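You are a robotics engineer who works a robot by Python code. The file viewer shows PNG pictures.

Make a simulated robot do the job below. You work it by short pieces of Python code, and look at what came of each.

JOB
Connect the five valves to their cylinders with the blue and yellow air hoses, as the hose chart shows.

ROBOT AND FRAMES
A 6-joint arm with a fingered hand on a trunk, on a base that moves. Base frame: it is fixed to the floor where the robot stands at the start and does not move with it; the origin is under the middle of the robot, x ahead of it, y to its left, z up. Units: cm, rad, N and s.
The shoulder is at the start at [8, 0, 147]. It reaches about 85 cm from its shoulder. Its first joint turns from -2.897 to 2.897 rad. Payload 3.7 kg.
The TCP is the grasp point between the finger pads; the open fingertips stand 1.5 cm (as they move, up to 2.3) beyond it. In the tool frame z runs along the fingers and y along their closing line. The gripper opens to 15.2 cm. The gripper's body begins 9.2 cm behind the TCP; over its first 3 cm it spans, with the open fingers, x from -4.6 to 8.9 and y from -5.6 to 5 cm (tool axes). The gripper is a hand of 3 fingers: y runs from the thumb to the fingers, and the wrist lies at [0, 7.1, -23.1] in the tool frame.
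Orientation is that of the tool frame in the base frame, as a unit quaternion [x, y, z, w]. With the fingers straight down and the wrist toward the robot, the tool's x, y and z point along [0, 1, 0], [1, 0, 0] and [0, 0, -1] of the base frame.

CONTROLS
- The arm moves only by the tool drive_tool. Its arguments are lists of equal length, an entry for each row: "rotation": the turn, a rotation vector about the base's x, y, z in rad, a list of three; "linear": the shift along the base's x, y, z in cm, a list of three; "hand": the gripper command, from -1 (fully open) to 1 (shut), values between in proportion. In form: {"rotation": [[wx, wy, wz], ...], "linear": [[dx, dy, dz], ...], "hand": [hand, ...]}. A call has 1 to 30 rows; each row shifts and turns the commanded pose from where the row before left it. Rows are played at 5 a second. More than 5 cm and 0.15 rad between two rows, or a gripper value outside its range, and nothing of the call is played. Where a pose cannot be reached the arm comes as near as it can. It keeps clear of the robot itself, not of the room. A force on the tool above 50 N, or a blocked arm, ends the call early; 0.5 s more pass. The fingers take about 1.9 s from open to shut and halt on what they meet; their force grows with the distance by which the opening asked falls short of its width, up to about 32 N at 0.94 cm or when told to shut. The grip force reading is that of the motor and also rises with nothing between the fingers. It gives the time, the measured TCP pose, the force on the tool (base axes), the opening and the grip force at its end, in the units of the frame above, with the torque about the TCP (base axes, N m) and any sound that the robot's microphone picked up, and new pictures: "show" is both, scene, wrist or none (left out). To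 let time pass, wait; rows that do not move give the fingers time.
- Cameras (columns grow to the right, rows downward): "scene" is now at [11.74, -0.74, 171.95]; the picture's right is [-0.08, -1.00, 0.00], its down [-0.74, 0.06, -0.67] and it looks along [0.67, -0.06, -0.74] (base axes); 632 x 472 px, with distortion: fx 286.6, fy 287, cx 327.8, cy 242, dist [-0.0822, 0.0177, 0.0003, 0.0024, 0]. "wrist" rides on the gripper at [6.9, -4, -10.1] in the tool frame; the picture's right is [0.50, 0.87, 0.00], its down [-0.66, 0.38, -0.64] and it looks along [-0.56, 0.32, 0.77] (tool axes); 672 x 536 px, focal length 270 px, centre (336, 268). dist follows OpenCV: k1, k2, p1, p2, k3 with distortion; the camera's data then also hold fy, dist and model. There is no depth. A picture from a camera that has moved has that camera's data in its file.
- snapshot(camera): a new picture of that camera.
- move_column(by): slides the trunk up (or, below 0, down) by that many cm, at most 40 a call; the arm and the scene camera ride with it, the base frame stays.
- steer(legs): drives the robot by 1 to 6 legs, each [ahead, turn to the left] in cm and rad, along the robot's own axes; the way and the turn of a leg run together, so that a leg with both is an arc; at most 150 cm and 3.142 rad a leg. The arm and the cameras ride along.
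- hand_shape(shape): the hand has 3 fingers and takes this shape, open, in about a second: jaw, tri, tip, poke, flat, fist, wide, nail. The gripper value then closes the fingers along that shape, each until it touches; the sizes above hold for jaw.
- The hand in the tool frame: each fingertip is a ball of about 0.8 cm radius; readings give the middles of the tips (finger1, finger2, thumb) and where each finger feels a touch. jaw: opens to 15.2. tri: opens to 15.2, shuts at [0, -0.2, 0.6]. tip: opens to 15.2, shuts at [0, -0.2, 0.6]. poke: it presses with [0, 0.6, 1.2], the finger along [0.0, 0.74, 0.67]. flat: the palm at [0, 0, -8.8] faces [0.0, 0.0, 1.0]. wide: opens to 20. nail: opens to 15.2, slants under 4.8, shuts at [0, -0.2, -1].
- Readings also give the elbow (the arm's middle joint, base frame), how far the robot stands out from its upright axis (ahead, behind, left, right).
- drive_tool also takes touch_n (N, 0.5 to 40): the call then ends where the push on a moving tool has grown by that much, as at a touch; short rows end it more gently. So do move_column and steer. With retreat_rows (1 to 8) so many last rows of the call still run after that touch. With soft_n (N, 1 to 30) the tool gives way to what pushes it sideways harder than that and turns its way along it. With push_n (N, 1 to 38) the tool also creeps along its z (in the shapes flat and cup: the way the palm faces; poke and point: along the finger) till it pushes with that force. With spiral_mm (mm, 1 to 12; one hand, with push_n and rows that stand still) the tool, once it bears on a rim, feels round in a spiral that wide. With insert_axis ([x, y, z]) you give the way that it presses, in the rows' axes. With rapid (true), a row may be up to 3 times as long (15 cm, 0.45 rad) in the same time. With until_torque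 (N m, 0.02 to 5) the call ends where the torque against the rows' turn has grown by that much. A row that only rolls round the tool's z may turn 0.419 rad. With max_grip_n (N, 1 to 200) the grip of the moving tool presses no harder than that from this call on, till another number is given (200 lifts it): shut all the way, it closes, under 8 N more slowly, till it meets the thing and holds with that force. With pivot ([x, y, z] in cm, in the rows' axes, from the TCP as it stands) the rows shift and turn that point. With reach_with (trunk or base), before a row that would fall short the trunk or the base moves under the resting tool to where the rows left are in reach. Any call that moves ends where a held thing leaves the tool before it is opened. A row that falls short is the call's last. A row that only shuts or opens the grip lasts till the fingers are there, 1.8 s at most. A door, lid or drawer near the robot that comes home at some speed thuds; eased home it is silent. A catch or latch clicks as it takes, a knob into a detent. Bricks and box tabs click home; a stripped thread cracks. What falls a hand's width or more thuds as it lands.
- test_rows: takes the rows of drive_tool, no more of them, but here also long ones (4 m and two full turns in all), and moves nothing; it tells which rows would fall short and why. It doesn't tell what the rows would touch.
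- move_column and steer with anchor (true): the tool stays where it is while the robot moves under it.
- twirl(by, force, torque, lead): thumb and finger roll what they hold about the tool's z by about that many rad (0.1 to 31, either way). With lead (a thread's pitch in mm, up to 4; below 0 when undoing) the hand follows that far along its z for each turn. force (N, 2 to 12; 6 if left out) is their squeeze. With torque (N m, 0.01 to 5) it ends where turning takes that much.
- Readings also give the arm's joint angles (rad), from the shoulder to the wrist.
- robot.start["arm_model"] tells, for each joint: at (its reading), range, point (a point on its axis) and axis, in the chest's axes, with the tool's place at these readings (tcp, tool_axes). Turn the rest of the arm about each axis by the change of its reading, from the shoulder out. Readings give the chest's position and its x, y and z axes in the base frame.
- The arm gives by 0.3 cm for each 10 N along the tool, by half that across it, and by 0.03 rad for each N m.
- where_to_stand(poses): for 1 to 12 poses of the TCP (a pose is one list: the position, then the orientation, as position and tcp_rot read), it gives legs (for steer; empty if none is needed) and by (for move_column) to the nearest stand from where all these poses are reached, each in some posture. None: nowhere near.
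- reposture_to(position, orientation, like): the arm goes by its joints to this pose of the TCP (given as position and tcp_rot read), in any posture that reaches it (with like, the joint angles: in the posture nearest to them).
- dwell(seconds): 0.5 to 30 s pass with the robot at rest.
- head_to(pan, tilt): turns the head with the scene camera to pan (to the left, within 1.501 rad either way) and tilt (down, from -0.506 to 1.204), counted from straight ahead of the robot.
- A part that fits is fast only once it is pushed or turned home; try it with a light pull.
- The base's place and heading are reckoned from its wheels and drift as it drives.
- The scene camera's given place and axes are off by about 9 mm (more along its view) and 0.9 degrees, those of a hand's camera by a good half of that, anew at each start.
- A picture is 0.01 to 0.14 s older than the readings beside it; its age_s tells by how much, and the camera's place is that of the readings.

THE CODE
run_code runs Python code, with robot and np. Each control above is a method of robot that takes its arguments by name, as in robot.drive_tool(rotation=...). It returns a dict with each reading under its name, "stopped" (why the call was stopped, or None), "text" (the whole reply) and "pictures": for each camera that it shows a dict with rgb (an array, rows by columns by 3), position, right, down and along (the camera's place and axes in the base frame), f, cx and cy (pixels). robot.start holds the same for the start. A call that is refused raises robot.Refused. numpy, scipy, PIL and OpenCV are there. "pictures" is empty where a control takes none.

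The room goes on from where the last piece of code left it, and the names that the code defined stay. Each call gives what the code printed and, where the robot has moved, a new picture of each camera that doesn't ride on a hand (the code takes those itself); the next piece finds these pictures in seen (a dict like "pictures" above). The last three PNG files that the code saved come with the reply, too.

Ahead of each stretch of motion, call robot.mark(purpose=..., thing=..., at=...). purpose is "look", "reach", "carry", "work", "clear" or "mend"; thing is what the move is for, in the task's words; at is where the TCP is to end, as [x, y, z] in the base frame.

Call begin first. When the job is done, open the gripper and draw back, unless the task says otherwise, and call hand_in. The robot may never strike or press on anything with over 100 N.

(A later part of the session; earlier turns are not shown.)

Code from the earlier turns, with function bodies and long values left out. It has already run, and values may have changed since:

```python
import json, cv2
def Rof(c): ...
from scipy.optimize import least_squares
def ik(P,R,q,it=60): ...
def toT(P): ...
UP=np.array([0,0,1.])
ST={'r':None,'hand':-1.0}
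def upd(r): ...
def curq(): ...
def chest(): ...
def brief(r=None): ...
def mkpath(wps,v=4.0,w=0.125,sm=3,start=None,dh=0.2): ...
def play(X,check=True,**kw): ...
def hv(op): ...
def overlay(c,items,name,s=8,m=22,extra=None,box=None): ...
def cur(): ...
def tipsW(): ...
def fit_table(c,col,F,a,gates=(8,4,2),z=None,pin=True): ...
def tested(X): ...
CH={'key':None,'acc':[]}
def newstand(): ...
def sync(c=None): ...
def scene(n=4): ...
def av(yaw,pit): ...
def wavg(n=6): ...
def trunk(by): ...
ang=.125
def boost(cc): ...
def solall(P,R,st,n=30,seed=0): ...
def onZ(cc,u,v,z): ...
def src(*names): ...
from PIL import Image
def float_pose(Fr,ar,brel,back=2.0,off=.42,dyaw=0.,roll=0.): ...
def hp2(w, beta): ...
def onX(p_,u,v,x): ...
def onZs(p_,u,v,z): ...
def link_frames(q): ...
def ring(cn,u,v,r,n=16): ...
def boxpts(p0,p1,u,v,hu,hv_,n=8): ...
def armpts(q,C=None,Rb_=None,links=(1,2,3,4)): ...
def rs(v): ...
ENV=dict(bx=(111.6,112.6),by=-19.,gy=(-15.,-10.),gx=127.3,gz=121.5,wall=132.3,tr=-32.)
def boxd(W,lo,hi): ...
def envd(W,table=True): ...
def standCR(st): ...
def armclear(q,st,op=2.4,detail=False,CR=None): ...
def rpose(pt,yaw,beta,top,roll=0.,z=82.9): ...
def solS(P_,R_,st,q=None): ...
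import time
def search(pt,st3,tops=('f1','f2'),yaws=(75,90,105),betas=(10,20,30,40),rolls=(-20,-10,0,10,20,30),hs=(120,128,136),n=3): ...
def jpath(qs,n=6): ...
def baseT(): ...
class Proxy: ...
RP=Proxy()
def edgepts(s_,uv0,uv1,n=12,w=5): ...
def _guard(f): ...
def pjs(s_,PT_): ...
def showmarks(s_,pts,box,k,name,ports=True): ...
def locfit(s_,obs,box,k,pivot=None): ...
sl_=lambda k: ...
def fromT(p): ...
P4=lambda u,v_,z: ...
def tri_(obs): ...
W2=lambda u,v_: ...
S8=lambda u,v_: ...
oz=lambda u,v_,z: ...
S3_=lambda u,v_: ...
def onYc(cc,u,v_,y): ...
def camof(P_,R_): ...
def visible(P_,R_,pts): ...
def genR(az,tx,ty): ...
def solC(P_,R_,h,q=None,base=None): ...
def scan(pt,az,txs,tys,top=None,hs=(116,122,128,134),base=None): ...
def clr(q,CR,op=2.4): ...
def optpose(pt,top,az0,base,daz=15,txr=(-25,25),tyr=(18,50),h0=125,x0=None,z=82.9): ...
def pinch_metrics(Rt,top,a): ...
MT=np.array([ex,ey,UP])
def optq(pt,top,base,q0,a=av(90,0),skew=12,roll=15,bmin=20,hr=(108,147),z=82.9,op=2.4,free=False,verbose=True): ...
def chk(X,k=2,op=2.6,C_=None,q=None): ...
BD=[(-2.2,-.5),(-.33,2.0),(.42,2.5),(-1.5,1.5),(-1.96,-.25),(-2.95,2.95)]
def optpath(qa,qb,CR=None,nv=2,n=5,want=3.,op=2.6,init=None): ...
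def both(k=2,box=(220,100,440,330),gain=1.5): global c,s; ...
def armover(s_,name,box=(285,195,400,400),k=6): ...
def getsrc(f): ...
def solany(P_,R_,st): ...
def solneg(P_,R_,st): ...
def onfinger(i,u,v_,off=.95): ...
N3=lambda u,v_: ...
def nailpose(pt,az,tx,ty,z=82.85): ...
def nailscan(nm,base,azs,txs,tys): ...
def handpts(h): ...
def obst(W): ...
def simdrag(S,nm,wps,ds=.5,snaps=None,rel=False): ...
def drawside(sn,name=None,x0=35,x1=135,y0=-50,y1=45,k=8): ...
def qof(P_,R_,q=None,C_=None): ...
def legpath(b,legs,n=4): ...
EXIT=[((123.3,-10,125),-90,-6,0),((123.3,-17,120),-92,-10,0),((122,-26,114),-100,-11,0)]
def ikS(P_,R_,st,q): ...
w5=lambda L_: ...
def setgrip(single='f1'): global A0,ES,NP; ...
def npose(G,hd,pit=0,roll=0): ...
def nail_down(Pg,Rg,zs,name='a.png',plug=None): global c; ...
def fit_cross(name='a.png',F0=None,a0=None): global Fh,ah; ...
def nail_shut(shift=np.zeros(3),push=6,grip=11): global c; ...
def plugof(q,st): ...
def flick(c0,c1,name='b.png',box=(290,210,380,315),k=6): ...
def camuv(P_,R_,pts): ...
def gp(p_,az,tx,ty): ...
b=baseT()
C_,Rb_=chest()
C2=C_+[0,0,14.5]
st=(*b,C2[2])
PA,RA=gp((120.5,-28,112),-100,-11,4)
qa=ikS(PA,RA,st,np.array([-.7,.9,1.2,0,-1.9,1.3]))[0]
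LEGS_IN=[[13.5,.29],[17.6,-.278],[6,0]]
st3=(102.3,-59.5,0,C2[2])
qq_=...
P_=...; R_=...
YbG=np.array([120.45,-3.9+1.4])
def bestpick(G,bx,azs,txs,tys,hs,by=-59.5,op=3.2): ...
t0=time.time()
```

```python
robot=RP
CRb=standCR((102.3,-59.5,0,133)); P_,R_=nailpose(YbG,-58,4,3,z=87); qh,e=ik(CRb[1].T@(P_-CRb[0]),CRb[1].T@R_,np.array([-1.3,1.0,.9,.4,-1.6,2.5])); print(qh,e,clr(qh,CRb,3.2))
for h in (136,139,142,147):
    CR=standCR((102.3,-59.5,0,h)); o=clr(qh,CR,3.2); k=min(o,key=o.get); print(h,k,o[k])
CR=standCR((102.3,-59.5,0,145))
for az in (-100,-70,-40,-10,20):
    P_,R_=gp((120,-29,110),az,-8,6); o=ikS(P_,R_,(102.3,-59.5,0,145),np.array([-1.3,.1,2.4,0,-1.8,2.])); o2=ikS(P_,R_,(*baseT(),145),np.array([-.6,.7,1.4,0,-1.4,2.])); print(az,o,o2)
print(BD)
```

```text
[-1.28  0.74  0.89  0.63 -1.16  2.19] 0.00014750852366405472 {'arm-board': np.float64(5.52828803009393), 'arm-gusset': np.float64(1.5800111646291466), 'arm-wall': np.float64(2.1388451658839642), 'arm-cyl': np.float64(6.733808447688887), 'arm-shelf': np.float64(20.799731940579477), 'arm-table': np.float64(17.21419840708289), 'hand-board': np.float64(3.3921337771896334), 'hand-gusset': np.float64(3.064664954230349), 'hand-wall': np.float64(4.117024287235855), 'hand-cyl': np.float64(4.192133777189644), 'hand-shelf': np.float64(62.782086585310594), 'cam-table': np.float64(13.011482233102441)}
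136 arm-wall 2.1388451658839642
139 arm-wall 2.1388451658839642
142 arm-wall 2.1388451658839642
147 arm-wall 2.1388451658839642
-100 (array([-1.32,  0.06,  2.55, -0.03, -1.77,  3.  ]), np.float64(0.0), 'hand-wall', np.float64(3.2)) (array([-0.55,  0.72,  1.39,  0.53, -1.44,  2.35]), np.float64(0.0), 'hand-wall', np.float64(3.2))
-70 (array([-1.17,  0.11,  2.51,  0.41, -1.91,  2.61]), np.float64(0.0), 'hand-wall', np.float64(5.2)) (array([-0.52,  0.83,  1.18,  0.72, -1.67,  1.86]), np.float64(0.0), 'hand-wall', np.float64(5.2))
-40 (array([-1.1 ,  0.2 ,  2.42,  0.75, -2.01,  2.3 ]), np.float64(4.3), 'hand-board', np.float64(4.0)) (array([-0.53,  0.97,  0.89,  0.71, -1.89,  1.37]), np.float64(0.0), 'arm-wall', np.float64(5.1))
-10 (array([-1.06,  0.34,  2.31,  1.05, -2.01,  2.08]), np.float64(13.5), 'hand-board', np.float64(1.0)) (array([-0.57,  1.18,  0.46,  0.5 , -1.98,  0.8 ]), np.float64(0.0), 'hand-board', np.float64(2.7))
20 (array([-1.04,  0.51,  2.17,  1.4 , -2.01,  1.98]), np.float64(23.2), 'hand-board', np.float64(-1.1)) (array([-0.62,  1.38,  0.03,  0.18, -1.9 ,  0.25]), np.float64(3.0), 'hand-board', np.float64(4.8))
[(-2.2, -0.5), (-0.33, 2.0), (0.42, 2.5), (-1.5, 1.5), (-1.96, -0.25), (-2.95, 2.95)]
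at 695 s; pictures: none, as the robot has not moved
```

```python
robot=RP
H_IN=145.
CR=standCR((102.3,-59.5,0,H_IN))
PA,RA=gp((119,-29,108),-65,-9,12); o=ikS(PA,RA,(102.3,-59.5,0,H_IN),np.array([-1.3,.1,2.4,0,-1.8,2.])); print(o); qa2=o[0]
o2=ikS(PA,RA,(*baseT(),H_IN),np.array([-.6,.7,1.4,0,-1.4,2.])); print(o2); qa1=o2[0]
t0=time.time()
QIN=optpath(qa2,qh,CR,nv=3,n=4,want=3.,op=3.2,init=[[-1.25,.45,2.15,.3,-1.9,2.5],[-1.28,.85,1.6,.35,-1.8,2.6],[-1.28,.92,1.1,.55,-1.5,2.4]]); print(time.time()-t0)
for q_ in QIN: print(plugof(q_,(102.3,-59.5,0,H_IN)))
```

```text
(array([-1.17, -0.03,  2.52,  0.47, -1.73,  2.46]), np.float64(0.0), 'hand-board', np.float64(5.7))
(array([-0.5 ,  0.74,  1.23,  0.81, -1.66,  1.73]), np.float64(0.0), 'hand-board', np.float64(5.7))
[[-1.17 -0.03  2.52  0.47 -1.73  2.46]
 [-1.26  0.4   2.17  0.31 -1.81  2.59]
 [-1.33  0.68  1.78  0.31 -1.72  2.5 ]
 [-1.34  0.72  1.35  0.31 -1.45  2.39]
 [-1.28  0.74  0.89  0.63 -1.16  2.19]]
[4.  3.5 2.7 3.  2.9 2.9 3.  2.7 2.9 2.8 2.8 2.9 3.  3.1 3. ]
18.661234617233276
(array([119.4, -29.3, 109. ]), array([-93., -13.]), np.float64(8.0))
(array([122.6, -17.8, 114.1]), array([-99., -10.]), np.float64(9.0))
(array([122.5,  -7.6, 118. ]), array([-92., -10.]), np.float64(11.0))
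(array([122.7,  -3.4, 109.3]), array([-90.,  -4.]), np.float64(11.0))
(array([120.4,  -2.5,  99. ]), array([-88.,  -3.]), np.float64(-4.0))
at 695 s; pictures: none, as the robot has not moved
```

```python
robot=RP
P,R=cur()
robot.mark(purpose='clear',thing='blue hose',at=(P+12.4*UP).tolist())
r=upd(robot.drive_tool(rotation=[[0,0,0]]*4,linear=[[0,0,0]]*4,hand=[hv(3.2)]*4)); ST['hand']=hv(3.2); brief()
c=wavg(3); Image.fromarray(boost(c)['rgb']).resize((1008,804),Image.LANCZOS).save('c.png')
```

```text
t 696.4 stop None P [107.457, -51.294, 83.47] F [-0.7, -0.11, -0.6] w 3.11 ff 0.0 q [-0.731, 0.93, 0.0, 0.482, -0.307, -1.525, -0.913] chest z 132.64
   mean force [-0.14, 0.15, -0.12]
   fingertips [[2.07, 1.19, -0.97], [-1.97, 1.17, -0.99], [0.03, -2.44, -1.0]]
   joints allow a turn about the tool's z of [0.0, -1.92]
at 697 s; pictures: scene, c.png
```

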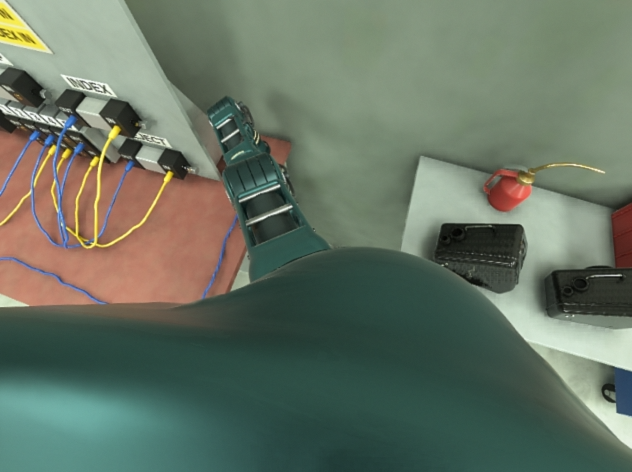

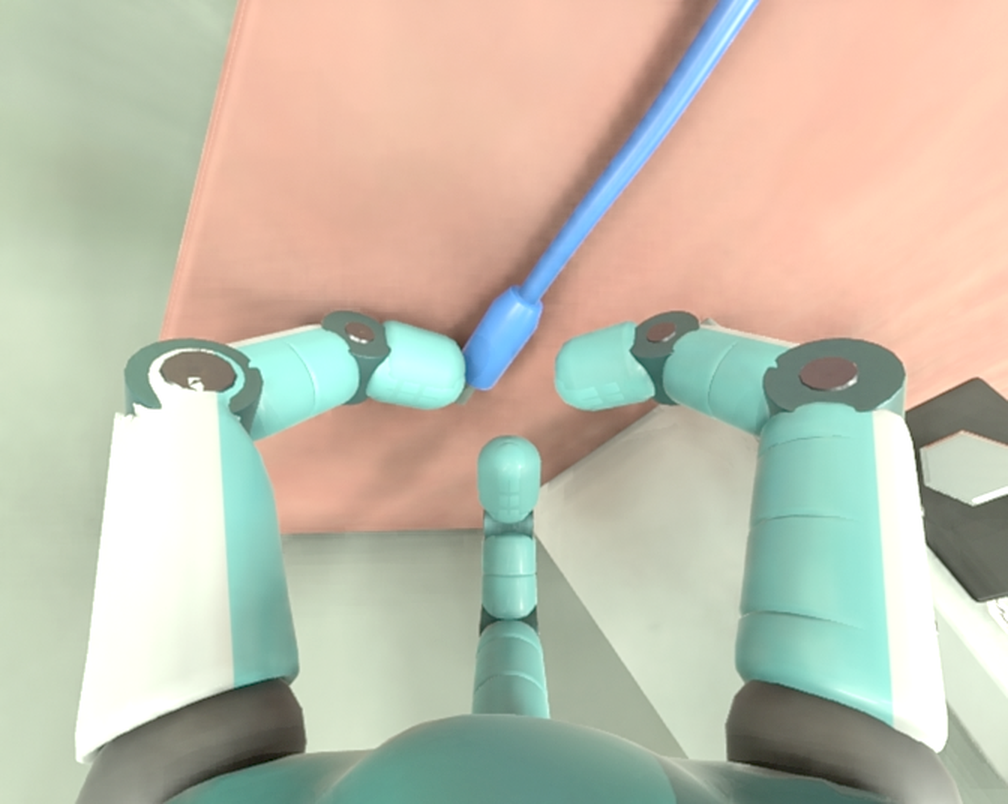

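```python
robot=RP
r=trunk(H_IN-chest()[0][2])
c=wavg(3); Image.fromarray(boost(c)['rgb']).resize((1008,804),Image.LANCZOS).save('c.png')
q=curq()
Q=optpath(q,qa1,nv=2,n=5,want=4.,op=3.2)
for q_ in Q: print(plugof(q_,(*baseT(),H_IN)))
```

```text
t 698.6 stop None P [107.446, -51.184, 95.88] F [-0.2, -0.1, 0.7] w 3.11 ff 0.0 q [-0.731, 0.934, 0.0, 0.471, -0.307, -1.52, -0.909] chest z 145.09
   fingertips [[2.07, 1.19, -0.97], [-1.97, 1.17, -0.99], [0.03, -2.44, -1.0]]
[[-0.73  0.93  0.47 -0.31 -1.52 -0.91]
 [-0.63  0.84  0.69 -0.02 -1.61  0.01]
 [-0.56  0.78  0.95  0.39 -1.64  0.89]
 [-0.5   0.74  1.23  0.81 -1.66  1.73]]
[4.  3.9 4.9 4.4 4.2 4.  4.1 4.3 4.3 4.2 4.  4.1 4.5 5.3]
(array([116. , -25.6,  96.8]), array([66., 22.]), np.float64(7.0))
(array([123.1, -29. ,  98. ]), array([ 0., 31.]), np.float64(18.0))
(array([124.4, -30.4, 102.5]), array([-56.,  12.]), np.float64(29.0))
(array([119.4, -29.3, 109. ]), array([-93., -13.]), np.float64(8.0))
at 699 s; pictures: scene, c.png
```

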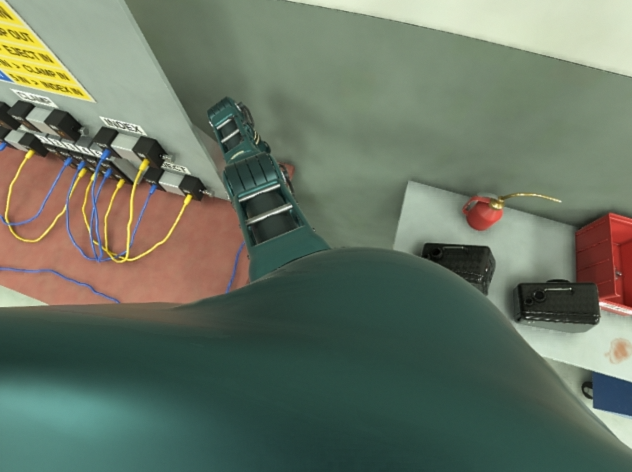

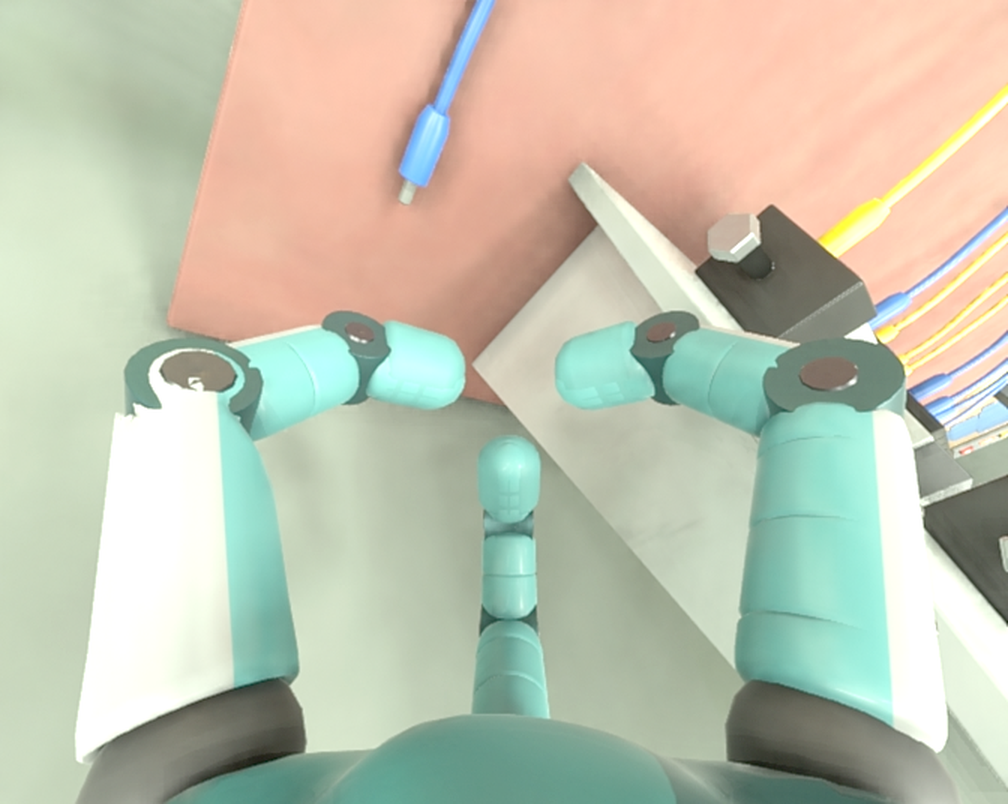

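```python
robot=RP
for nm_,uv in dict(foot_front=(583,162),foot_back=(568,178),toe=(473,364),corner=(169,322),edge=(244,0),gus_board=(597,225)).items():
    print(nm_,onZ(c,uv[0]/1.5-.17,uv[1]/1.5-.17,81.9).round(2))
print('Bc F',onZ(c,413/1.5,180/1.5,82.56).round(1),onZ(c,436/1.5,110/1.5,82.56).round(1),onZ(c,485/1.5,2/1.5,82.3).round(1))
print(ENV)
```

```text
foot_front [111.64 -18.59  81.9 ]
foot_back [112.69 -18.71  81.9 ]
toe [127.34 -14.85  81.9 ]
corner [130.84 -33.6   81.9 ]
edge [114.82 -33.54  81.9 ]
gus_board [113.67 -14.88  81.9 ]
Bc F [116.9 -26.   82.6] [113.8 -26.6  82.6] [109.9 -26.8  82.3]
{'bx': (111.3, 112.4), 'by': -18.7, 'gy': (-14.5, -12.3), 'gx': 127.1, 'gz': 122.0, 'wall': 131.5, 'tr': -33.3}
at 699 s; pictures: none, as the robot has not moved
```

```python
robot=RP
BcF=np.array([116.7,-25.8,82.56])
X=mkpath([(P_,R_,None) for P_,R_ in jpath(list(Q),4)],v=3.5,w=.14)
qs=chk(X,4,3.2)
robot.mark(purpose='reach',thing='yellow hose behind the board',at=nailpose(YbG,-58,4,3)[0].tolist())
r=play(tested(X)); brief()
```

```text
0 [-0.73  0.93  0.49 -0.31 -1.53 -0.91] 0.0 [116.1 -25.4  95.8] hand-board 4.8
4 [-0.69  0.89  0.56 -0.2  -1.56 -0.56] 0.0 [119.4 -25.7  96.4] hand-board 3.9
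8 [-0.64  0.84  0.67 -0.05 -1.61 -0.09] 0.0 [122.8 -28.3  97.1] hand-wall 4.3
12 [-0.6   0.81  0.81  0.16 -1.63  0.4 ] 0.0 [124.7 -29.6  99.2] hand-wall 4.3
16 [-0.56  0.78  0.96  0.4  -1.65  0.9 ] 0.0 [124.1 -30.4 101.6] hand-wall 4.2
20 [-0.52  0.76  1.14  0.67 -1.66  1.44] 0.0 [121.2 -29.6 105.5] hand-wall 4.8
23 [-0.5   0.74  1.23  0.81 -1.66  1.73] 0.0 [118.7 -28.9 108.1] hand-board 5.3
t 703.6 stop None P [109.131, -55.05, 108.1] F [-0.89, -0.91, 0.5] w 3.11 ff 0.0 q [-0.497, 0.749, 0.0, 1.23, 0.813, -1.66, 1.733] chest z 145.08
   fingertips [[2.07, 1.19, -0.97], [-1.97, 1.17, -0.99], [0.03, -2.44, -1.0]]
   joints allow a turn about the tool's z of [1.222, -0.698]
at 704 s; pictures: scene
```

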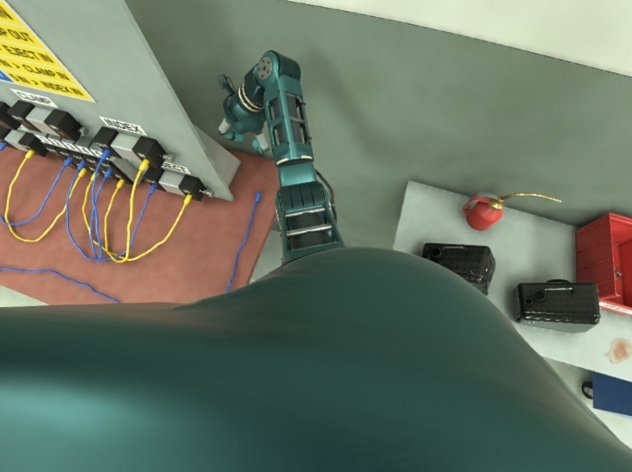

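```python
robot=RP
b=baseT(); print(b)
def fitlegs(b,goal,L0):
    f=lambda v:np.r_[legpath(b,[[v[0],v[1]],[L0[1][0],v[2]],L0[2]])[-1]-goal]
    o=least_squares(f,[L0[0][0],L0[0][1],L0[1][1]]); v=o.x; return [[round(float(v[0]),2),round(float(v[1]),4)],[L0[1][0],round(float(v[2]),4)],L0[2]]
LEGS_IN=fitlegs(b,[102.3,-59.7,0],[[13.5,.29],[17.6,-.278],[6,0]]); print(LEGS_IN)
qq_=curq(); P,R=cur()
for bb in legpath(b,LEGS_IN,3):
    o=ikS(P,R,(*bb,H_IN),qq_); qq_=o[0]; print(bb.round(1),o)
```

```text
[ 65.37 -63.75  -0.67]
[[13.69, 0.277], [17.6, -0.2653], [6, 0]]
[ 69.9 -63.6   4.6] (array([-0.44,  0.61,  1.5 ,  0.81, -1.73,  1.85]), np.float64(0.0), 'hand-board', np.float64(5.4))
[ 74.5 -63.    9.9] (array([-0.37,  0.49,  1.73,  0.82, -1.79,  1.95]), np.float64(0.0), 'hand-board', np.float64(5.4))
[ 78.9 -62.   15.2] (array([-0.3 ,  0.38,  1.93,  0.82, -1.84,  2.02]), np.float64(0.0), 'hand-board', np.float64(5.4))
[ 84.6 -60.7  10.1] (array([-0.47,  0.25,  2.14,  0.79, -1.85,  2.13]), np.float64(0.0), 'hand-board', np.float64(5.4))
[ 90.4 -60.    5.1] (array([-0.68,  0.15,  2.3 ,  0.73, -1.84,  2.23]), np.float64(0.0), 'hand-board', np.float64(5.4))
[ 96.3 -59.7  -0. ] (array([-0.95,  0.06,  2.42,  0.61, -1.79,  2.34]), np.float64(0.0), 'hand-board', np.float64(5.4))
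[ 98.3 -59.7  -0. ] (array([-1.02,  0.03,  2.46,  0.56, -1.77,  2.38]), np.float64(0.0), 'hand-board', np.float64(5.4))
[100.3 -59.7  -0. ] (array([-1.1 ,  0.  ,  2.49,  0.51, -1.75,  2.43]), np.float64(0.0), 'hand-board', np.float64(5.4))
[102.3 -59.7  -0. ] (array([-1.18, -0.02,  2.51,  0.45, -1.73,  2.47]), np.float64(0.0), 'hand-board', np.float64(5.4))
at 704 s; pictures: none, as the robot has not moved
```

```python
robot=RP
r=upd(robot.steer(legs=LEGS_IN,anchor=True)); newstand(); brief(); print(baseT())
c=wavg(3); s=scene(3)
def cmarks(c,pts,name,k=2):
    im=np.array(Image.fromarray(boost(c)['rgb']).resize((672*k,536*k),Image.LANCZOS))
    for p_ in pts:
        Q_=(fromT(np.array(p_,float))-c['position'])@Rof(c)
        if Q_[2]>0: cv2.circle(im,(int((c['cx']+c['f']*Q_[0]/Q_[2]+.5)*k),int((c['cy']+c['f']*Q_[1]/Q_[2]+.5)*k)),4,(255,0,255),-1)
    Image.fromarray(im).save(name)
LMW=[(111.5,-18.6,81.9),(112.6,-18.7,81.9),(127.2,-14.8,81.9),(130.7,-33.5,81.9),(113.6,-14.85,81.9),tuple(BcF)]
cmarks(c,LMW,'a.png')
```

```text
t 712.1 stop None P [109.103, -55.171, 108.23] F [0.2, 0.2, 1.0] w 3.11 ff 0.1 q [-1.18, -0.023, 0.0, 2.519, 0.45, -1.733, 2.471] chest z 145.0
   fingertips [[2.07, 1.19, -0.97], [-1.97, 1.17, -0.99], [0.03, -2.44, -1.0]]
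[102.1  -59.57  -0.44]
at 712 s; pictures: scene, a.png
```

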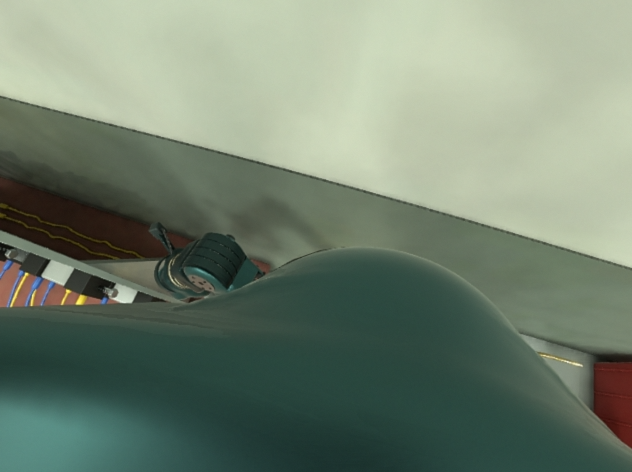

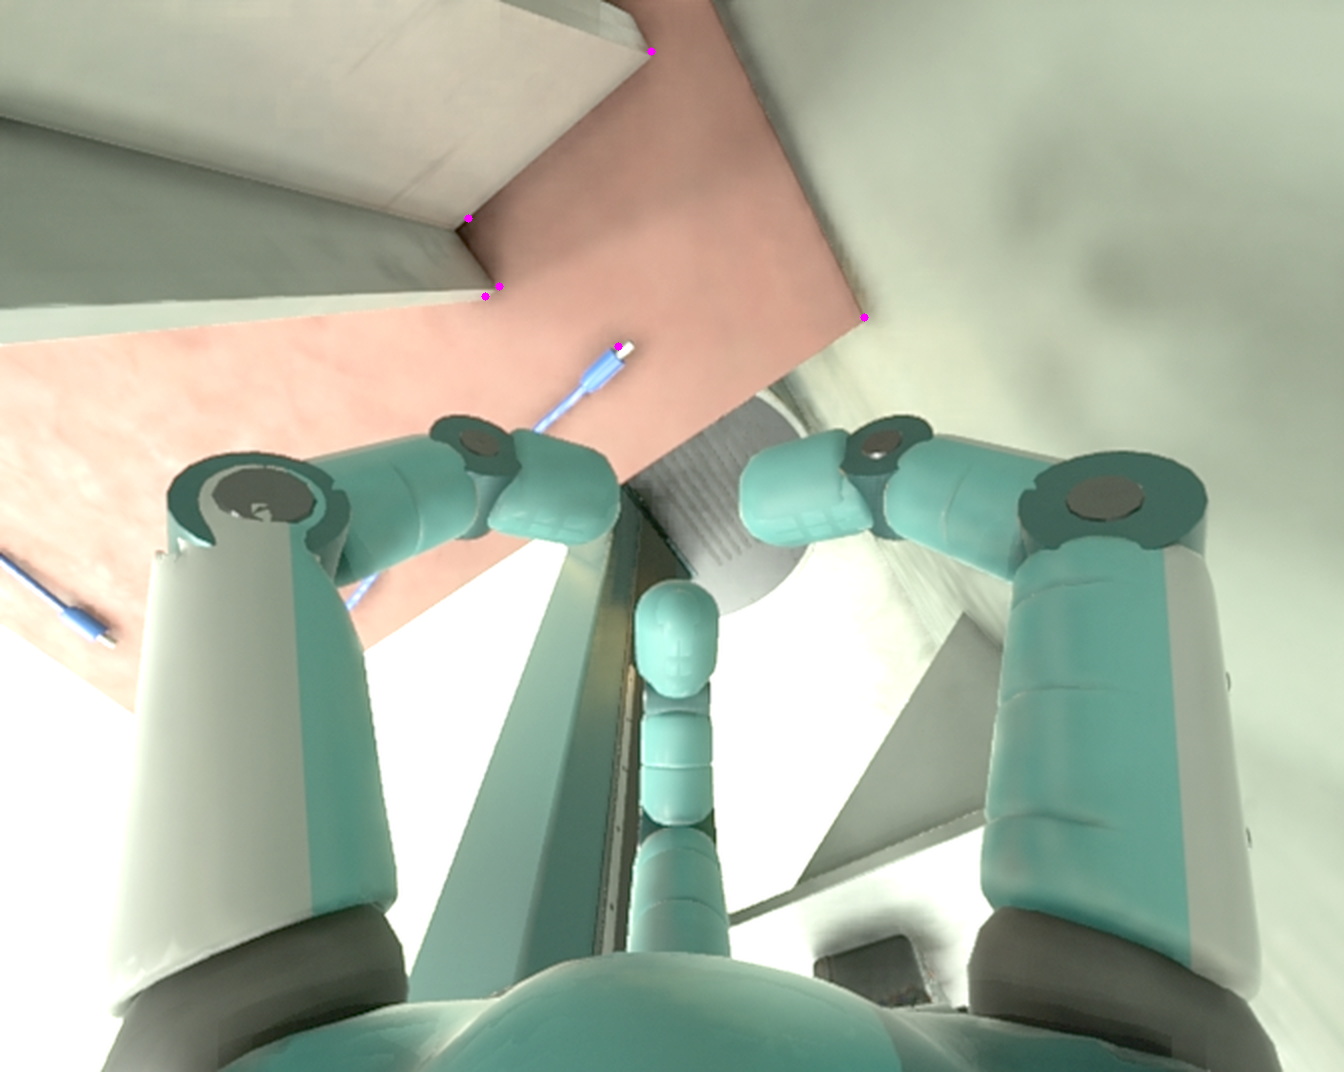

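```python
robot=RP
s=scene(10)
im=np.clip((s['rgb'].astype(float)/255)**.6*1.5,0,1)*255
Image.fromarray(im.astype(np.uint8)).crop((0,170,200,300)).resize((1400,910),Image.LANCZOS).save('b.png')
X=mkpath([(P_,R_,None) for P_,R_ in jpath([curq()]+list(QIN[1:]),4)],v=3.0,w=.12)
qs=chk(X,2,3.2)
```

```text
0 [-1.18 -0.02  2.52  0.45 -1.74  2.47] 0.0 [118.9 -28.9 108.2] hand-board 5.3
2 [-1.2   0.08  2.44  0.42 -1.76  2.5 ] 0.0 [119.9 -26.2 108.9] hand-board 4.0
4 [-1.24  0.27  2.28  0.35 -1.79  2.56] 0.0 [121.5 -21.1 111. ] hand-gusset 2.8
6 [-1.28  0.45  2.1   0.31 -1.79  2.57] 0.0 [122.4 -15.9 113.5] hand-wall 2.9
8 [-1.31  0.6   1.9   0.31 -1.75  2.53] 0.0 [122.5 -10.4 115.6] hand-wall 2.8
10 [-1.33  0.69  1.67  0.31 -1.64  2.47] 0.0 [122.4  -6.2 114.5] hand-wall 2.8
12 [-1.34  0.71  1.41  0.33 -1.49  2.4 ] 0.0 [122.4  -3.9 109.3] hand-gusset 2.7
14 [-1.32  0.72  1.17  0.45 -1.33  2.31] 0.0 [121.4  -2.8 103.7] hand-gusset 2.8
16 [-1.29  0.74  0.94  0.6  -1.19  2.21] 0.0 [120.3  -2.6  99. ] arm-wall 2.3
17 [-1.28  0.74  0.89  0.63 -1.16  2.19] 0.0 [120.   -2.6  98. ] arm-wall 2.0
at 712 s; pictures: b.png
```

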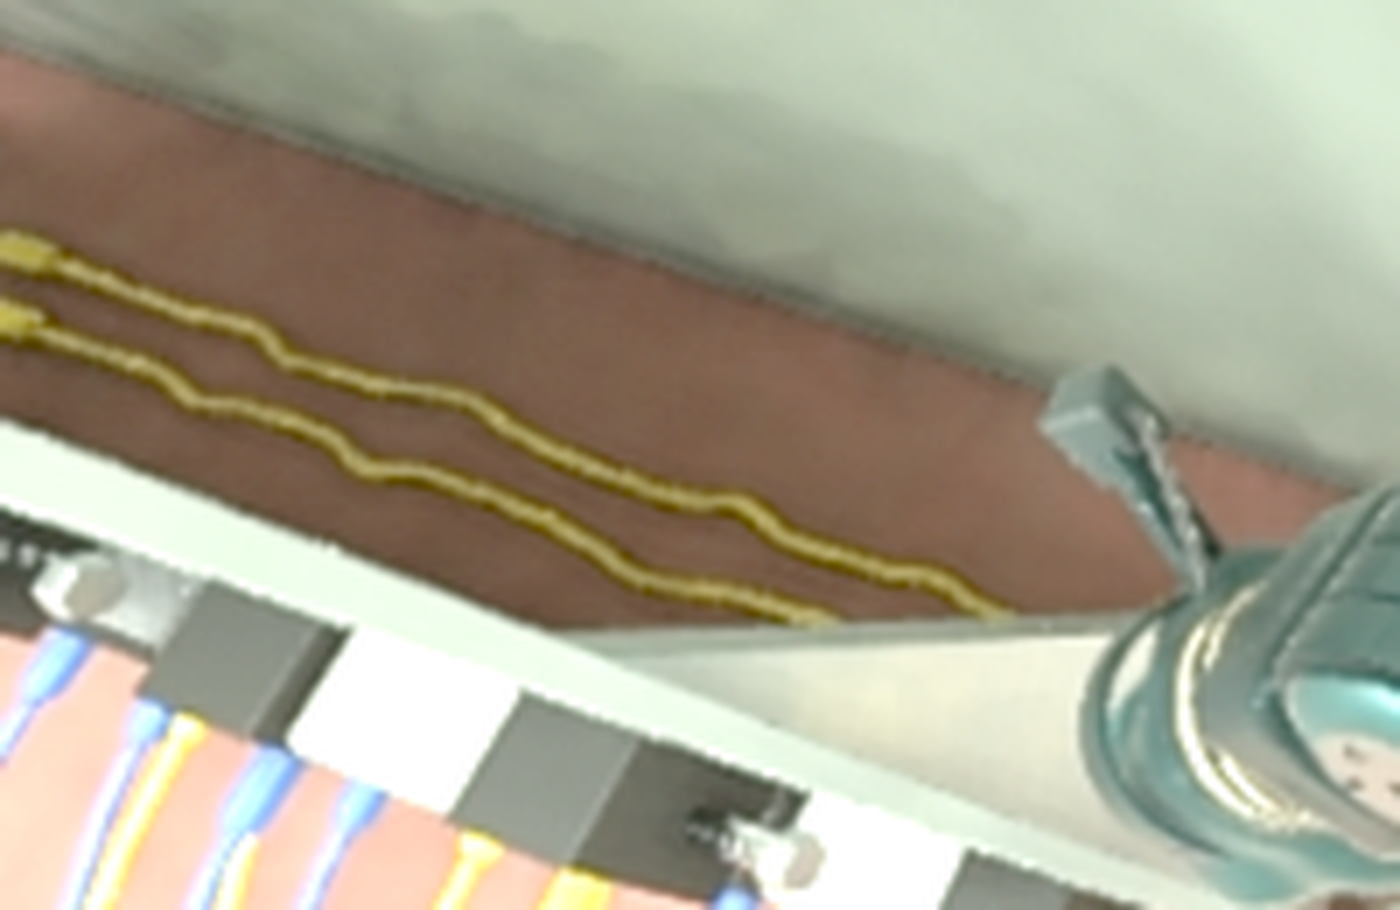

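```python
robot=RP
for uv in [(60/7,170+258/7),(0,170+245/7),(45/7,170+323/7),(1000/7,170+612/7),(825/7,170+618/7)]: print(onZs(s,uv[0]-.5,uv[1]-.5,82.4).round(1))
r=play(tested(X),touch_n=12); brief()
c=wavg(3); cmarks(c,LMW+[(120.45,-3.9,82.56),(116.9,-5.5,82.56)],'a.png')
```

```text
[123.3  63.   82.4]
[123.   66.8  82.4]
[120.1  61.2  82.4]
[121.5   4.6  82.4]
[118.8  12.5  82.4]
t 729.5 stop None P [116.205, -30.067, 97.84] F [0.51, -0.59, -0.2] w 3.11 ff 0.0 q [-1.281, 0.735, 0.0, 0.902, 0.632, -1.155, 2.187] chest z 145.09
   fingertips [[2.07, 1.19, -0.97], [-1.97, 1.17, -0.99], [0.03, -2.44, -1.0]]
   joints allow a turn about the tool's z of [0.524, -0.524]
at 730 s; pictures: scene, a.png
```

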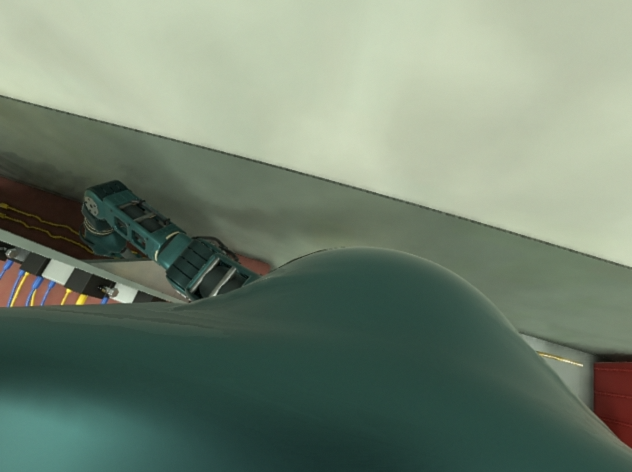

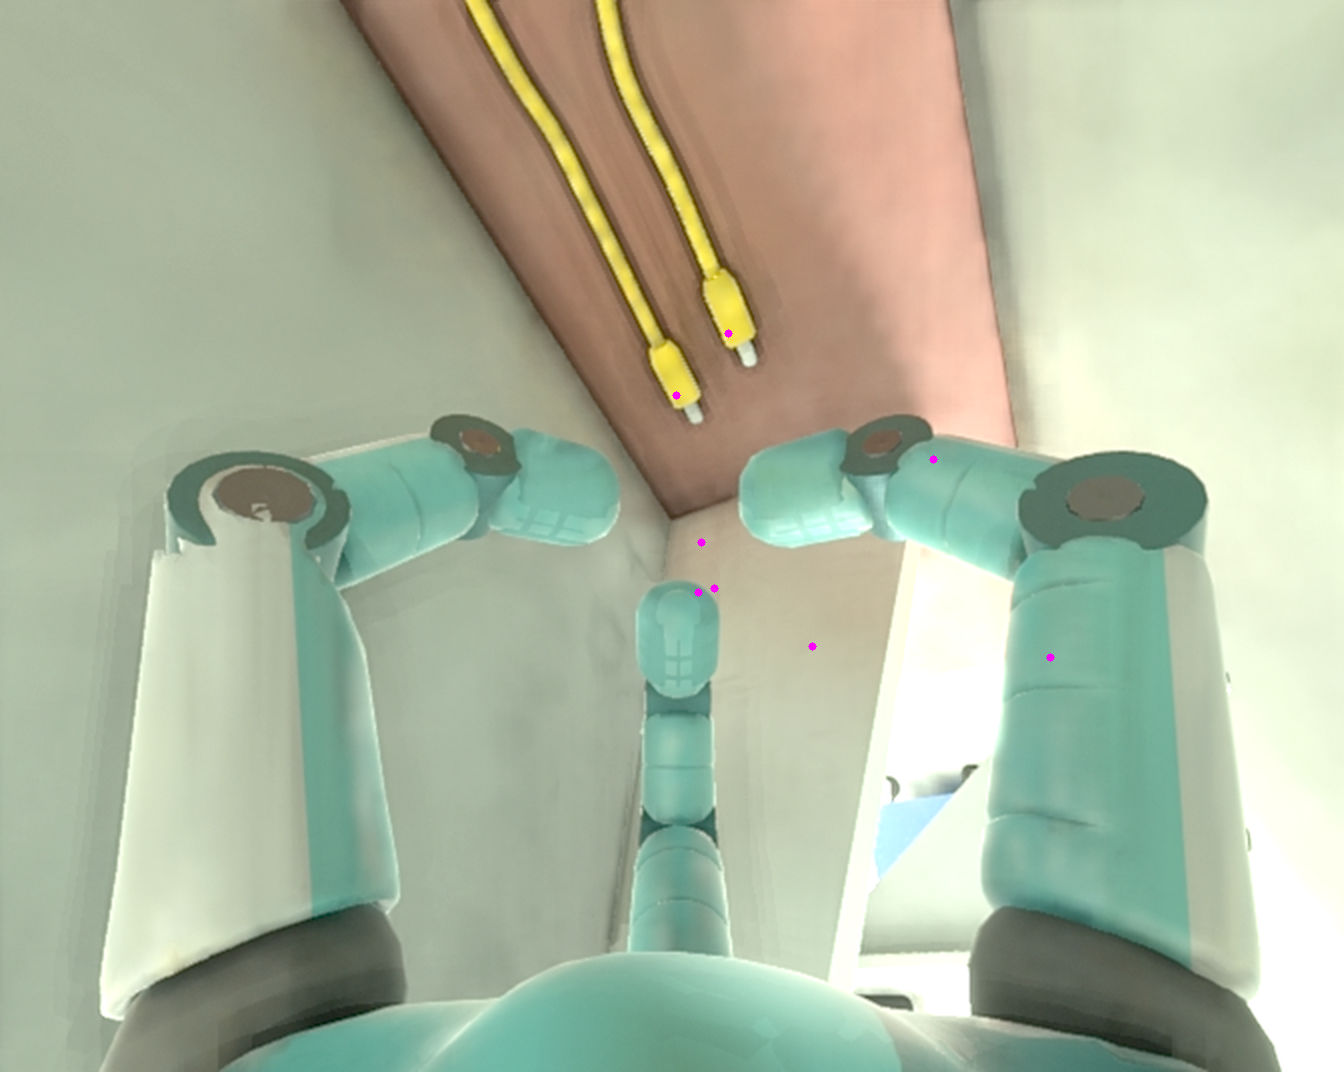

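```python
robot=RP
robot=RP
COL='Y'
Fb0=onZ(c,740/2,340/2,82.56); Fa0=onZ(c,685/2,402/2,82.56); print(Fb0,Fa0,'corner',onZ(c,671/2,519/2,81.9),'back edge',onZ(c,1015/2,445/2,81.9),onZ(c,946/2,0,81.9),'board',onZ(c,342/2,0,81.9))
Fb,ab,qb,e=fit_table(c,'Y',fromT(Fb0),fromT(av(-92,0)),gates=(5,3,2)); print(toT(Fb),ang(toT(ab)),e)
Fa,aa,qa_,e=fit_table(c,'Y',fromT(Fa0),fromT(av(-92,0)),gates=(5,3,2)); print(toT(Fa),ang(toT(aa)),e)
overlay(boost(c),[(Fb,ab,qb),(Fa,aa,qa_)],'a.png',8,box=(300,115,410,225))
```

```text
[120.83  -4.46  82.56] [117.15  -6.04  82.56] corner [112.74 -12.55  81.9 ] back edge [130.97 -15.72  81.9 ] [131.33   2.5   81.9 ] board [113.05  12.65  81.9 ]
[120.87  -4.36  82.56] [-91.49  -0.  ] 0.6790065575815901
[117.29  -5.92  82.56] [-91.32  -0.  ] 0.5988366190738139
at 730 s; pictures: a.png
```

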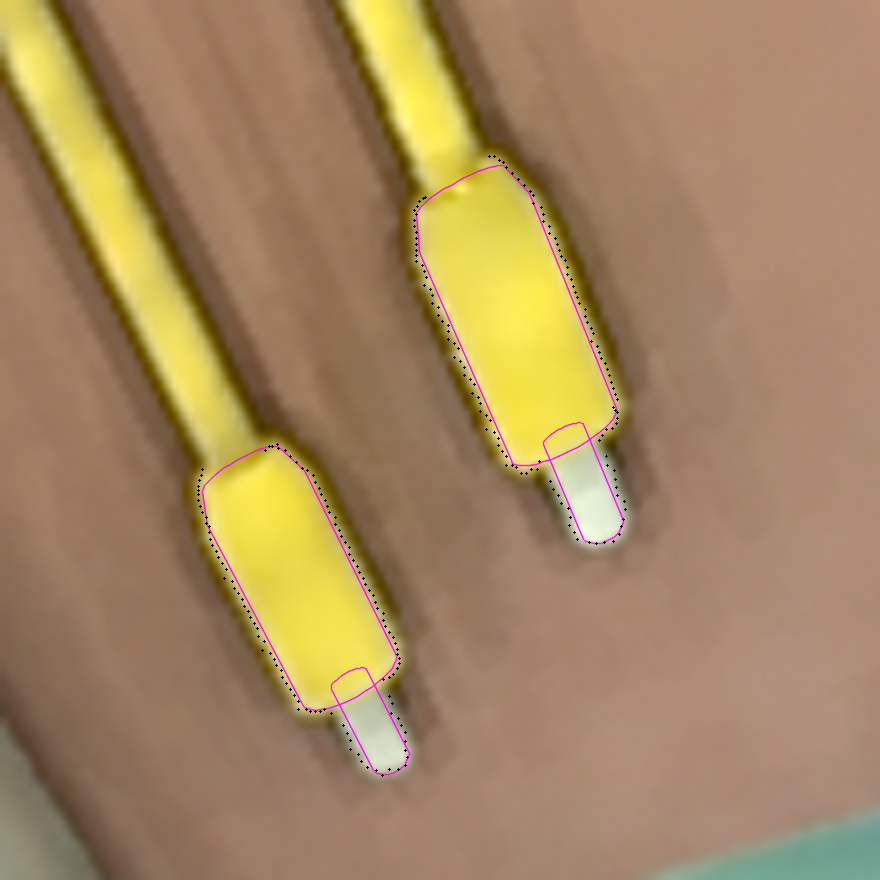

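```python
robot=RP
RP.shift(0.,(-.33,.25),baseT()[:2])
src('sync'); c=sync(); newstand(); print(baseT())
c=wavg(3)
print('corner',onZ(c,671/2,519/2,81.9))
Fb,ab,qb,e=fit_table(c,'Y',fromT(toT(Fb)+[-.33,.25,0]),ab,gates=(5,3,2)); print(toT(Fb),ang(toT(ab)),e)
YbG=toT(Fb-1.4*ab)[:2]; b=baseT()
for az in (-61,-58):
  for tx in (3,5,7):
    for ty in (2,5):
      for h in (132,134):
        CR=standCR((*b,h)); P_,R_=nailpose(YbG,az,tx,ty); q_,e=ik(CR[1].T@(P_-CR[0]),CR[1].T@R_,curq()); o=clr(q_,CR,3.2); o={k:round(float(v),1) for k,v in o.items() if v<2.2}
        print(az,tx,ty,h,q_.round(2),round(e,2),o)
```

```text
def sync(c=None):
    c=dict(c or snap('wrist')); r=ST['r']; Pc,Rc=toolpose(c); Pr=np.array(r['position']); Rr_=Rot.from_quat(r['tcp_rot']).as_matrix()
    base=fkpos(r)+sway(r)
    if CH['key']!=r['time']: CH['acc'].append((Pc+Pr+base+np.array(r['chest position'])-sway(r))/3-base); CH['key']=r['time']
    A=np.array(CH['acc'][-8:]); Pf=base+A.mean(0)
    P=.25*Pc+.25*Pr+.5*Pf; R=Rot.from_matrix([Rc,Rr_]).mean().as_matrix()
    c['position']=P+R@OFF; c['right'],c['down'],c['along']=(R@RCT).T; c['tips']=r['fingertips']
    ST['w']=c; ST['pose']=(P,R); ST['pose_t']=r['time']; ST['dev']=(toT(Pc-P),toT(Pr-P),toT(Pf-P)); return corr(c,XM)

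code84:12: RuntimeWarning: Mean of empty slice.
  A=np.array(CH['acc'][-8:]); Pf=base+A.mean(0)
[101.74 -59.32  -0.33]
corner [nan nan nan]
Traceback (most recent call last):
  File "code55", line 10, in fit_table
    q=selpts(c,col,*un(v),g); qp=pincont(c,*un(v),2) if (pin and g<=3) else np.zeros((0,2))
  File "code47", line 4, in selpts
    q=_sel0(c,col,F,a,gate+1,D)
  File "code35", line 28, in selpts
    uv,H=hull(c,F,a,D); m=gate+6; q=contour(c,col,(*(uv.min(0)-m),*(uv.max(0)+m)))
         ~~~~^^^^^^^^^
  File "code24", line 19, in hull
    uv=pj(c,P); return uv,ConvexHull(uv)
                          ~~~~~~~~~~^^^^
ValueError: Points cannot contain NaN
at 730 s; pictures: none, as the robot has not moved
```

```python
robot=RP
CH['key']=None; CH['acc'].clear()
c=wavg(3); print(toT(cur()[0]),ST['dev'])
print('corner',onZ(c,671/2,519/2,81.9))
Fb,ab,qb,e=fit_table(c,'Y',fromT([120.54,-4.11,82.56]),fromT(av(-91.5,0)),gates=(5,3,2)); print(toT(Fb),ang(toT(ab)),e)
YbG=toT(Fb-1.4*ab)[:2]; b=baseT()
for az in (-61,-58):
  for tx in (3,5,7):
    for ty in (2,5):
      for h in (132,134):
        CR=standCR((*b,h)); P_,R_=nailpose(YbG,az,tx,ty); q_,e=ik(CR[1].T@(P_-CR[0]),CR[1].T@R_,curq()); o=clr(q_,CR,3.2); o={k:round(float(v),1) for k,v in o.items() if v<2.2}
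        print(az,tx,ty,h,q_.round(2),round(e,2),o)
```

```text
[119.67  -2.45  97.91] (array([-0.01,  0.08,  0.05]), array([-0.  , -0.09, -0.07]), array([0.01, 0.  , 0.01]))
corner [112.4  -12.31  81.9 ]
[120.53  -4.12  82.56] [-91.36  -0.  ] 0.6936284967386029
-61 3 2 132 [-1.29  0.76  0.76  0.62 -1.04  2.16] 0.0 {'arm-gusset': -0.1}
-61 3 2 134 [-1.29  0.79  0.61  0.67 -0.95  2.08] 0.0 {'arm-gusset': 0.2}
-61 3 5 132 [-1.28  0.7   0.85  0.65 -1.03  2.15] 0.0 {'arm-gusset': 0.0}
-61 3 5 134 [-1.28  0.72  0.73  0.69 -0.95  2.08] 0.0 {'arm-gusset': 0.2}
-61 5 2 132 [-1.27  0.77  0.72  0.67 -1.04  2.14] 0.0 {'arm-gusset': 0.6, 'arm-wall': 1.9}
-61 5 2 134 [-1.27  0.81  0.56  0.72 -0.95  2.05] 0.0 {'arm-gusset': 0.9, 'arm-wall': 1.9}
-61 5 5 132 [-1.27  0.71  0.82  0.69 -1.04  2.13] 0.0 {'arm-gusset': 0.7, 'arm-wall': 2.0}
-61 5 5 134 [-1.27  0.74  0.69  0.73 -0.96  2.05] 0.0 {'arm-gusset': 0.9, 'arm-wall': 2.0}
-61 7 2 132 [-1.26  0.79  0.68  0.71 -1.04  2.12] 0.0 {'arm-gusset': 1.3, 'arm-wall': 1.2}
-61 7 2 134 [-1.26  0.84  0.49  0.77 -0.94  2.01] 0.0 {'arm-gusset': 1.6, 'arm-wall': 1.2}
-61 7 5 132 [-1.25  0.73  0.78  0.73 -1.04  2.11] 0.0 {'arm-gusset': 1.3, 'arm-wall': 1.2}
-61 7 5 134 [-1.25  0.76  0.64  0.78 -0.96  2.02] 0.0 {'arm-gusset': 1.5, 'arm-wall': 1.2}
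-58 3 2 132 [-1.28  0.77  0.73  0.65 -1.06  2.1 ] 0.0 {'arm-gusset': 0.2}
-58 3 2 134 [-1.28  0.81  0.57  0.7  -0.97  2.01] 0.0 {'arm-gusset': 0.6}
-58 3 5 132 [-1.28  0.71  0.82  0.67 -1.05  2.09] 0.0 {'arm-gusset': 0.3}
-58 3 5 134 [-1.28  0.74  0.7   0.71 -0.98  2.01] 0.0 {'arm-gusset': 0.6}
-58 5 2 132 [-1.27  0.79  0.69  0.7  -1.06  2.07] 0.0 {'arm-gusset': 0.9, 'arm-wall': 1.6}
-58 5 2 134 [-1.27  0.83  0.51  0.75 -0.96  1.97] 0.0 {'arm-gusset': 1.3, 'arm-wall': 1.6}
-58 5 5 132 [-1.26  0.73  0.79  0.71 -1.06  2.07] 0.0 {'arm-gusset': 1.0, 'arm-wall': 1.6}
-58 5 5 134 [-1.26  0.76  0.65  0.76 -0.98  1.98] 0.0 {'arm-gusset': 1.2, 'arm-wall': 1.7}
-58 7 2 132 [-1.25  0.81  0.64  0.74 -1.06  2.05] 0.0 {'arm-gusset': 1.5, 'arm-wall': 0.9}
-58 7 2 134 [-1.25  0.87  0.42  0.81 -0.95  1.92] 0.0 {'arm-gusset': 1.9, 'arm-wall': 0.9}
-58 7 5 132 [-1.25  0.74  0.75  0.76 -1.06  2.05] 0.0 {'arm-gusset': 1.5, 'arm-wall': 0.9}
-58 7 5 134 [-1.25  0.78  0.6   0.81 -0.98  1.95] 0.0 {'arm-gusset': 1.8, 'arm-wall': 0.9}
at 730 s; pictures: none, as the robot has not moved
```

```python
robot=RP
r=trunk(134.3-chest()[0][2])
c=wavg(3)
Fb,ab,qb,e=fit_table(c,'Y',Fb,ab,gates=(6,4,2)); print(toT(Fb),ang(toT(ab)),e)
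Fa,aa,qa_,e=fit_table(c,'Y',fromT(toT(Fb)+[-3.58,-1.56,0]),ab,gates=(6,4,2)); print(toT(Fa),ang(toT(aa)),e)
YbG=toT(Fb-1.4*ab)[:2]; Pg,Rg=nailpose(YbG,-59,4,2)
print(ikS(Pg,Rg,(*baseT(),chest()[0][2]),curq()))
tt=np.array(ST['r']['fingertips']); print(toT(Pg+tt@Rg.T))
overlay(boost(c),[(Fb,ab,qb),(Fa,aa,qa_)],'a.png',6,box=(250,150,420,320),extra=[[t] for t in Pg+tt@Rg.T])
```

```text
t 731.4 stop None P [115.85, -29.729, 87.07] F [-1.1, 0.08, 0.6] w 3.11 ff 0.0 q [-1.281, 0.737, 0.0, 0.888, 0.635, -1.147, 2.18] chest z 134.61
   fingertips [[2.07, 1.19, -0.97], [-1.97, 1.17, -0.99], [0.03, -2.44, -1.0]]
[120.49  -4.21  82.56] [-92.18  -0.  ] 0.8438712170014645
[116.97  -5.8   82.56] [-91.99  -0.  ] 0.7305385389051718
(array([-1.28,  0.83,  0.5 ,  0.73, -0.93,  1.99]), np.float64(0.0), 'arm-gusset', np.float64(0.9))
[[122.37  -2.77  82.69]
 [118.9   -4.84  82.88]
 [118.77  -0.72  83.05]]
at 731 s; pictures: scene, a.png
```

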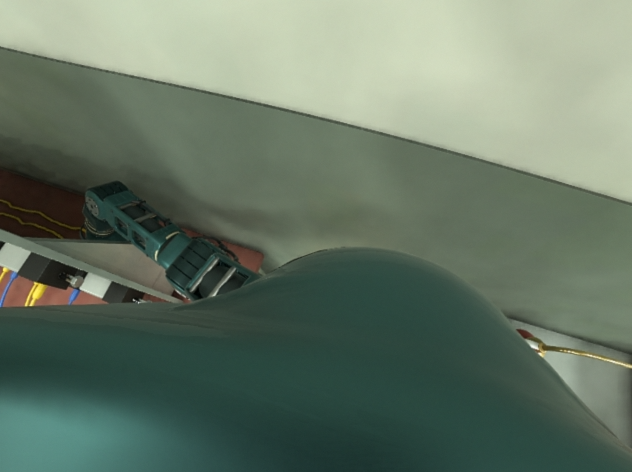

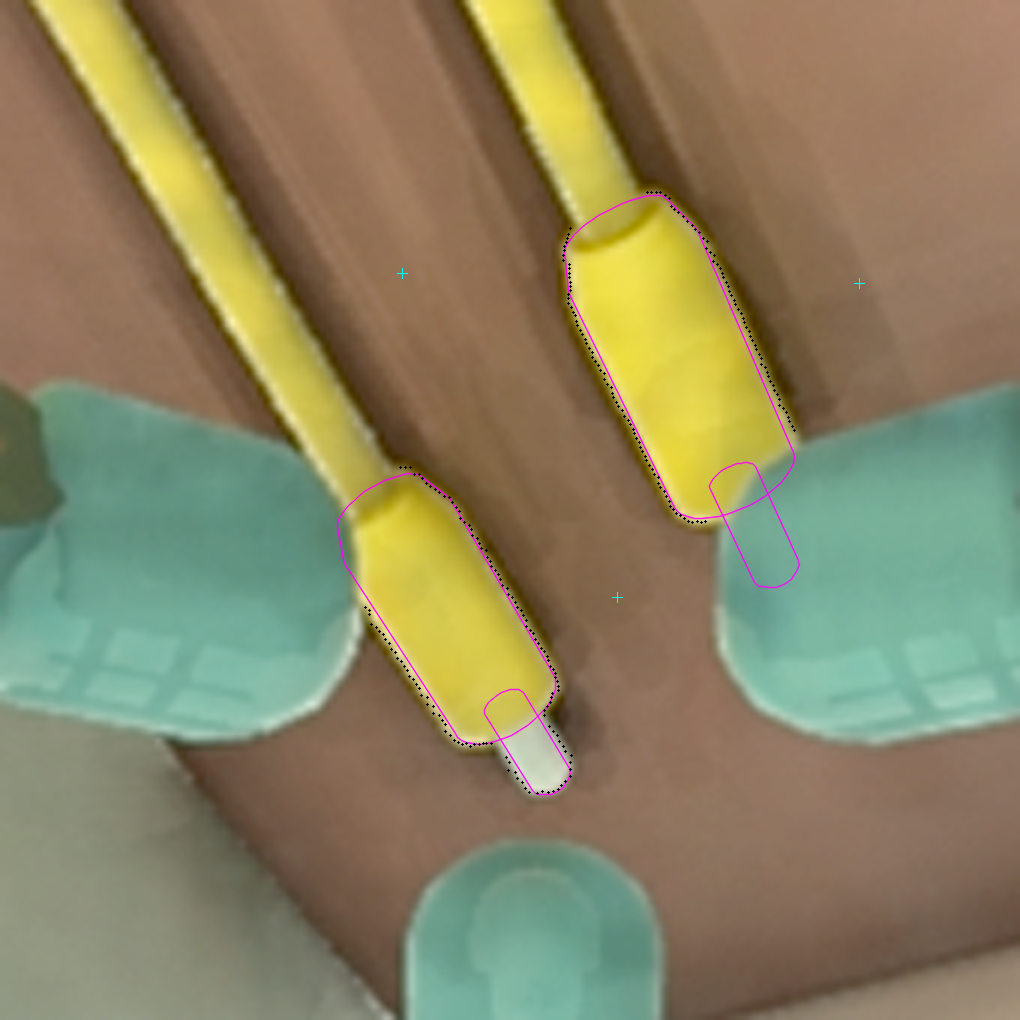

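```python
robot=RP
Pg,Rg=nailpose(YbG,-60.5,4,1.7)
print(ikS(Pg,Rg,(*baseT(),chest()[0][2]),curq()),ikS(Pg-.3*UP,Rg,(*baseT(),chest()[0][2]),curq()))
robot.mark(purpose='reach',thing='yellow hose behind the board',at=Pg.tolist())
nail_down(Pg,Rg,82.85,plug=(Fb,ab))
Fb2,ab2,qb,e=fit_table(c,'Y',Fb,ab,gates=(4,3,2)); print(toT(Fb2),ang(toT(ab2)),e, 'centre back',(Fb2-tipsW().mean(0))@ab2,'lat',toT(Fb2-1.4*ab2-tipsW().mean(0)))
overlay(boost(c),[(Fb2,ab2,qb)],'a.png',6,box=(250,190,420,340),extra=[[t] for t in tipsW()])
```

```text
(array([-1.28,  0.82,  0.51,  0.72, -0.92,  2.02]), np.float64(0.0), 'arm-gusset', np.float64(0.7)) (array([-1.28,  0.84,  0.47,  0.73, -0.9 ,  2.  ]), np.float64(0.0), 'arm-gusset', np.float64(0.7))
t 734.6 stop stopped in row 5: the force on the tool changed by as much as was asked; the commanded pose now lies on the row's line, as far along as the tool got P [116.214, -29.944, 81.84] F [0.79, 0.81, 2.1] w 3.13 ff 0.2 q [-1.281, 0.817, 0.0, 0.541, 0.696, -0.939, 2.046] chest z 134.41
   fingertips [[1.9, 1.22, -1.03], [-1.97, 1.17, -0.99], [0.03, -2.44, -1.0]]
   touch [[2.16, 1.17, -0.19], None, None]
   joints allow a turn about the tool's z of [0.524, -0.175]
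   stopped in row 5 the force on the tool changed by as much as was asked; the commanded pose now lies on the row's line, as far along as the tool got
[[122.28  -2.89  82.88]
 [118.89  -4.75  83.01]
 [118.86  -0.63  83.13]]
[120.54  -4.21  82.56] [-91.67  -0.  ] 0.9192021331730889 centre back 1.4412285666771016 lat [ 0.57 -0.06 -0.45]
at 735 s; pictures: scene, a.png
```

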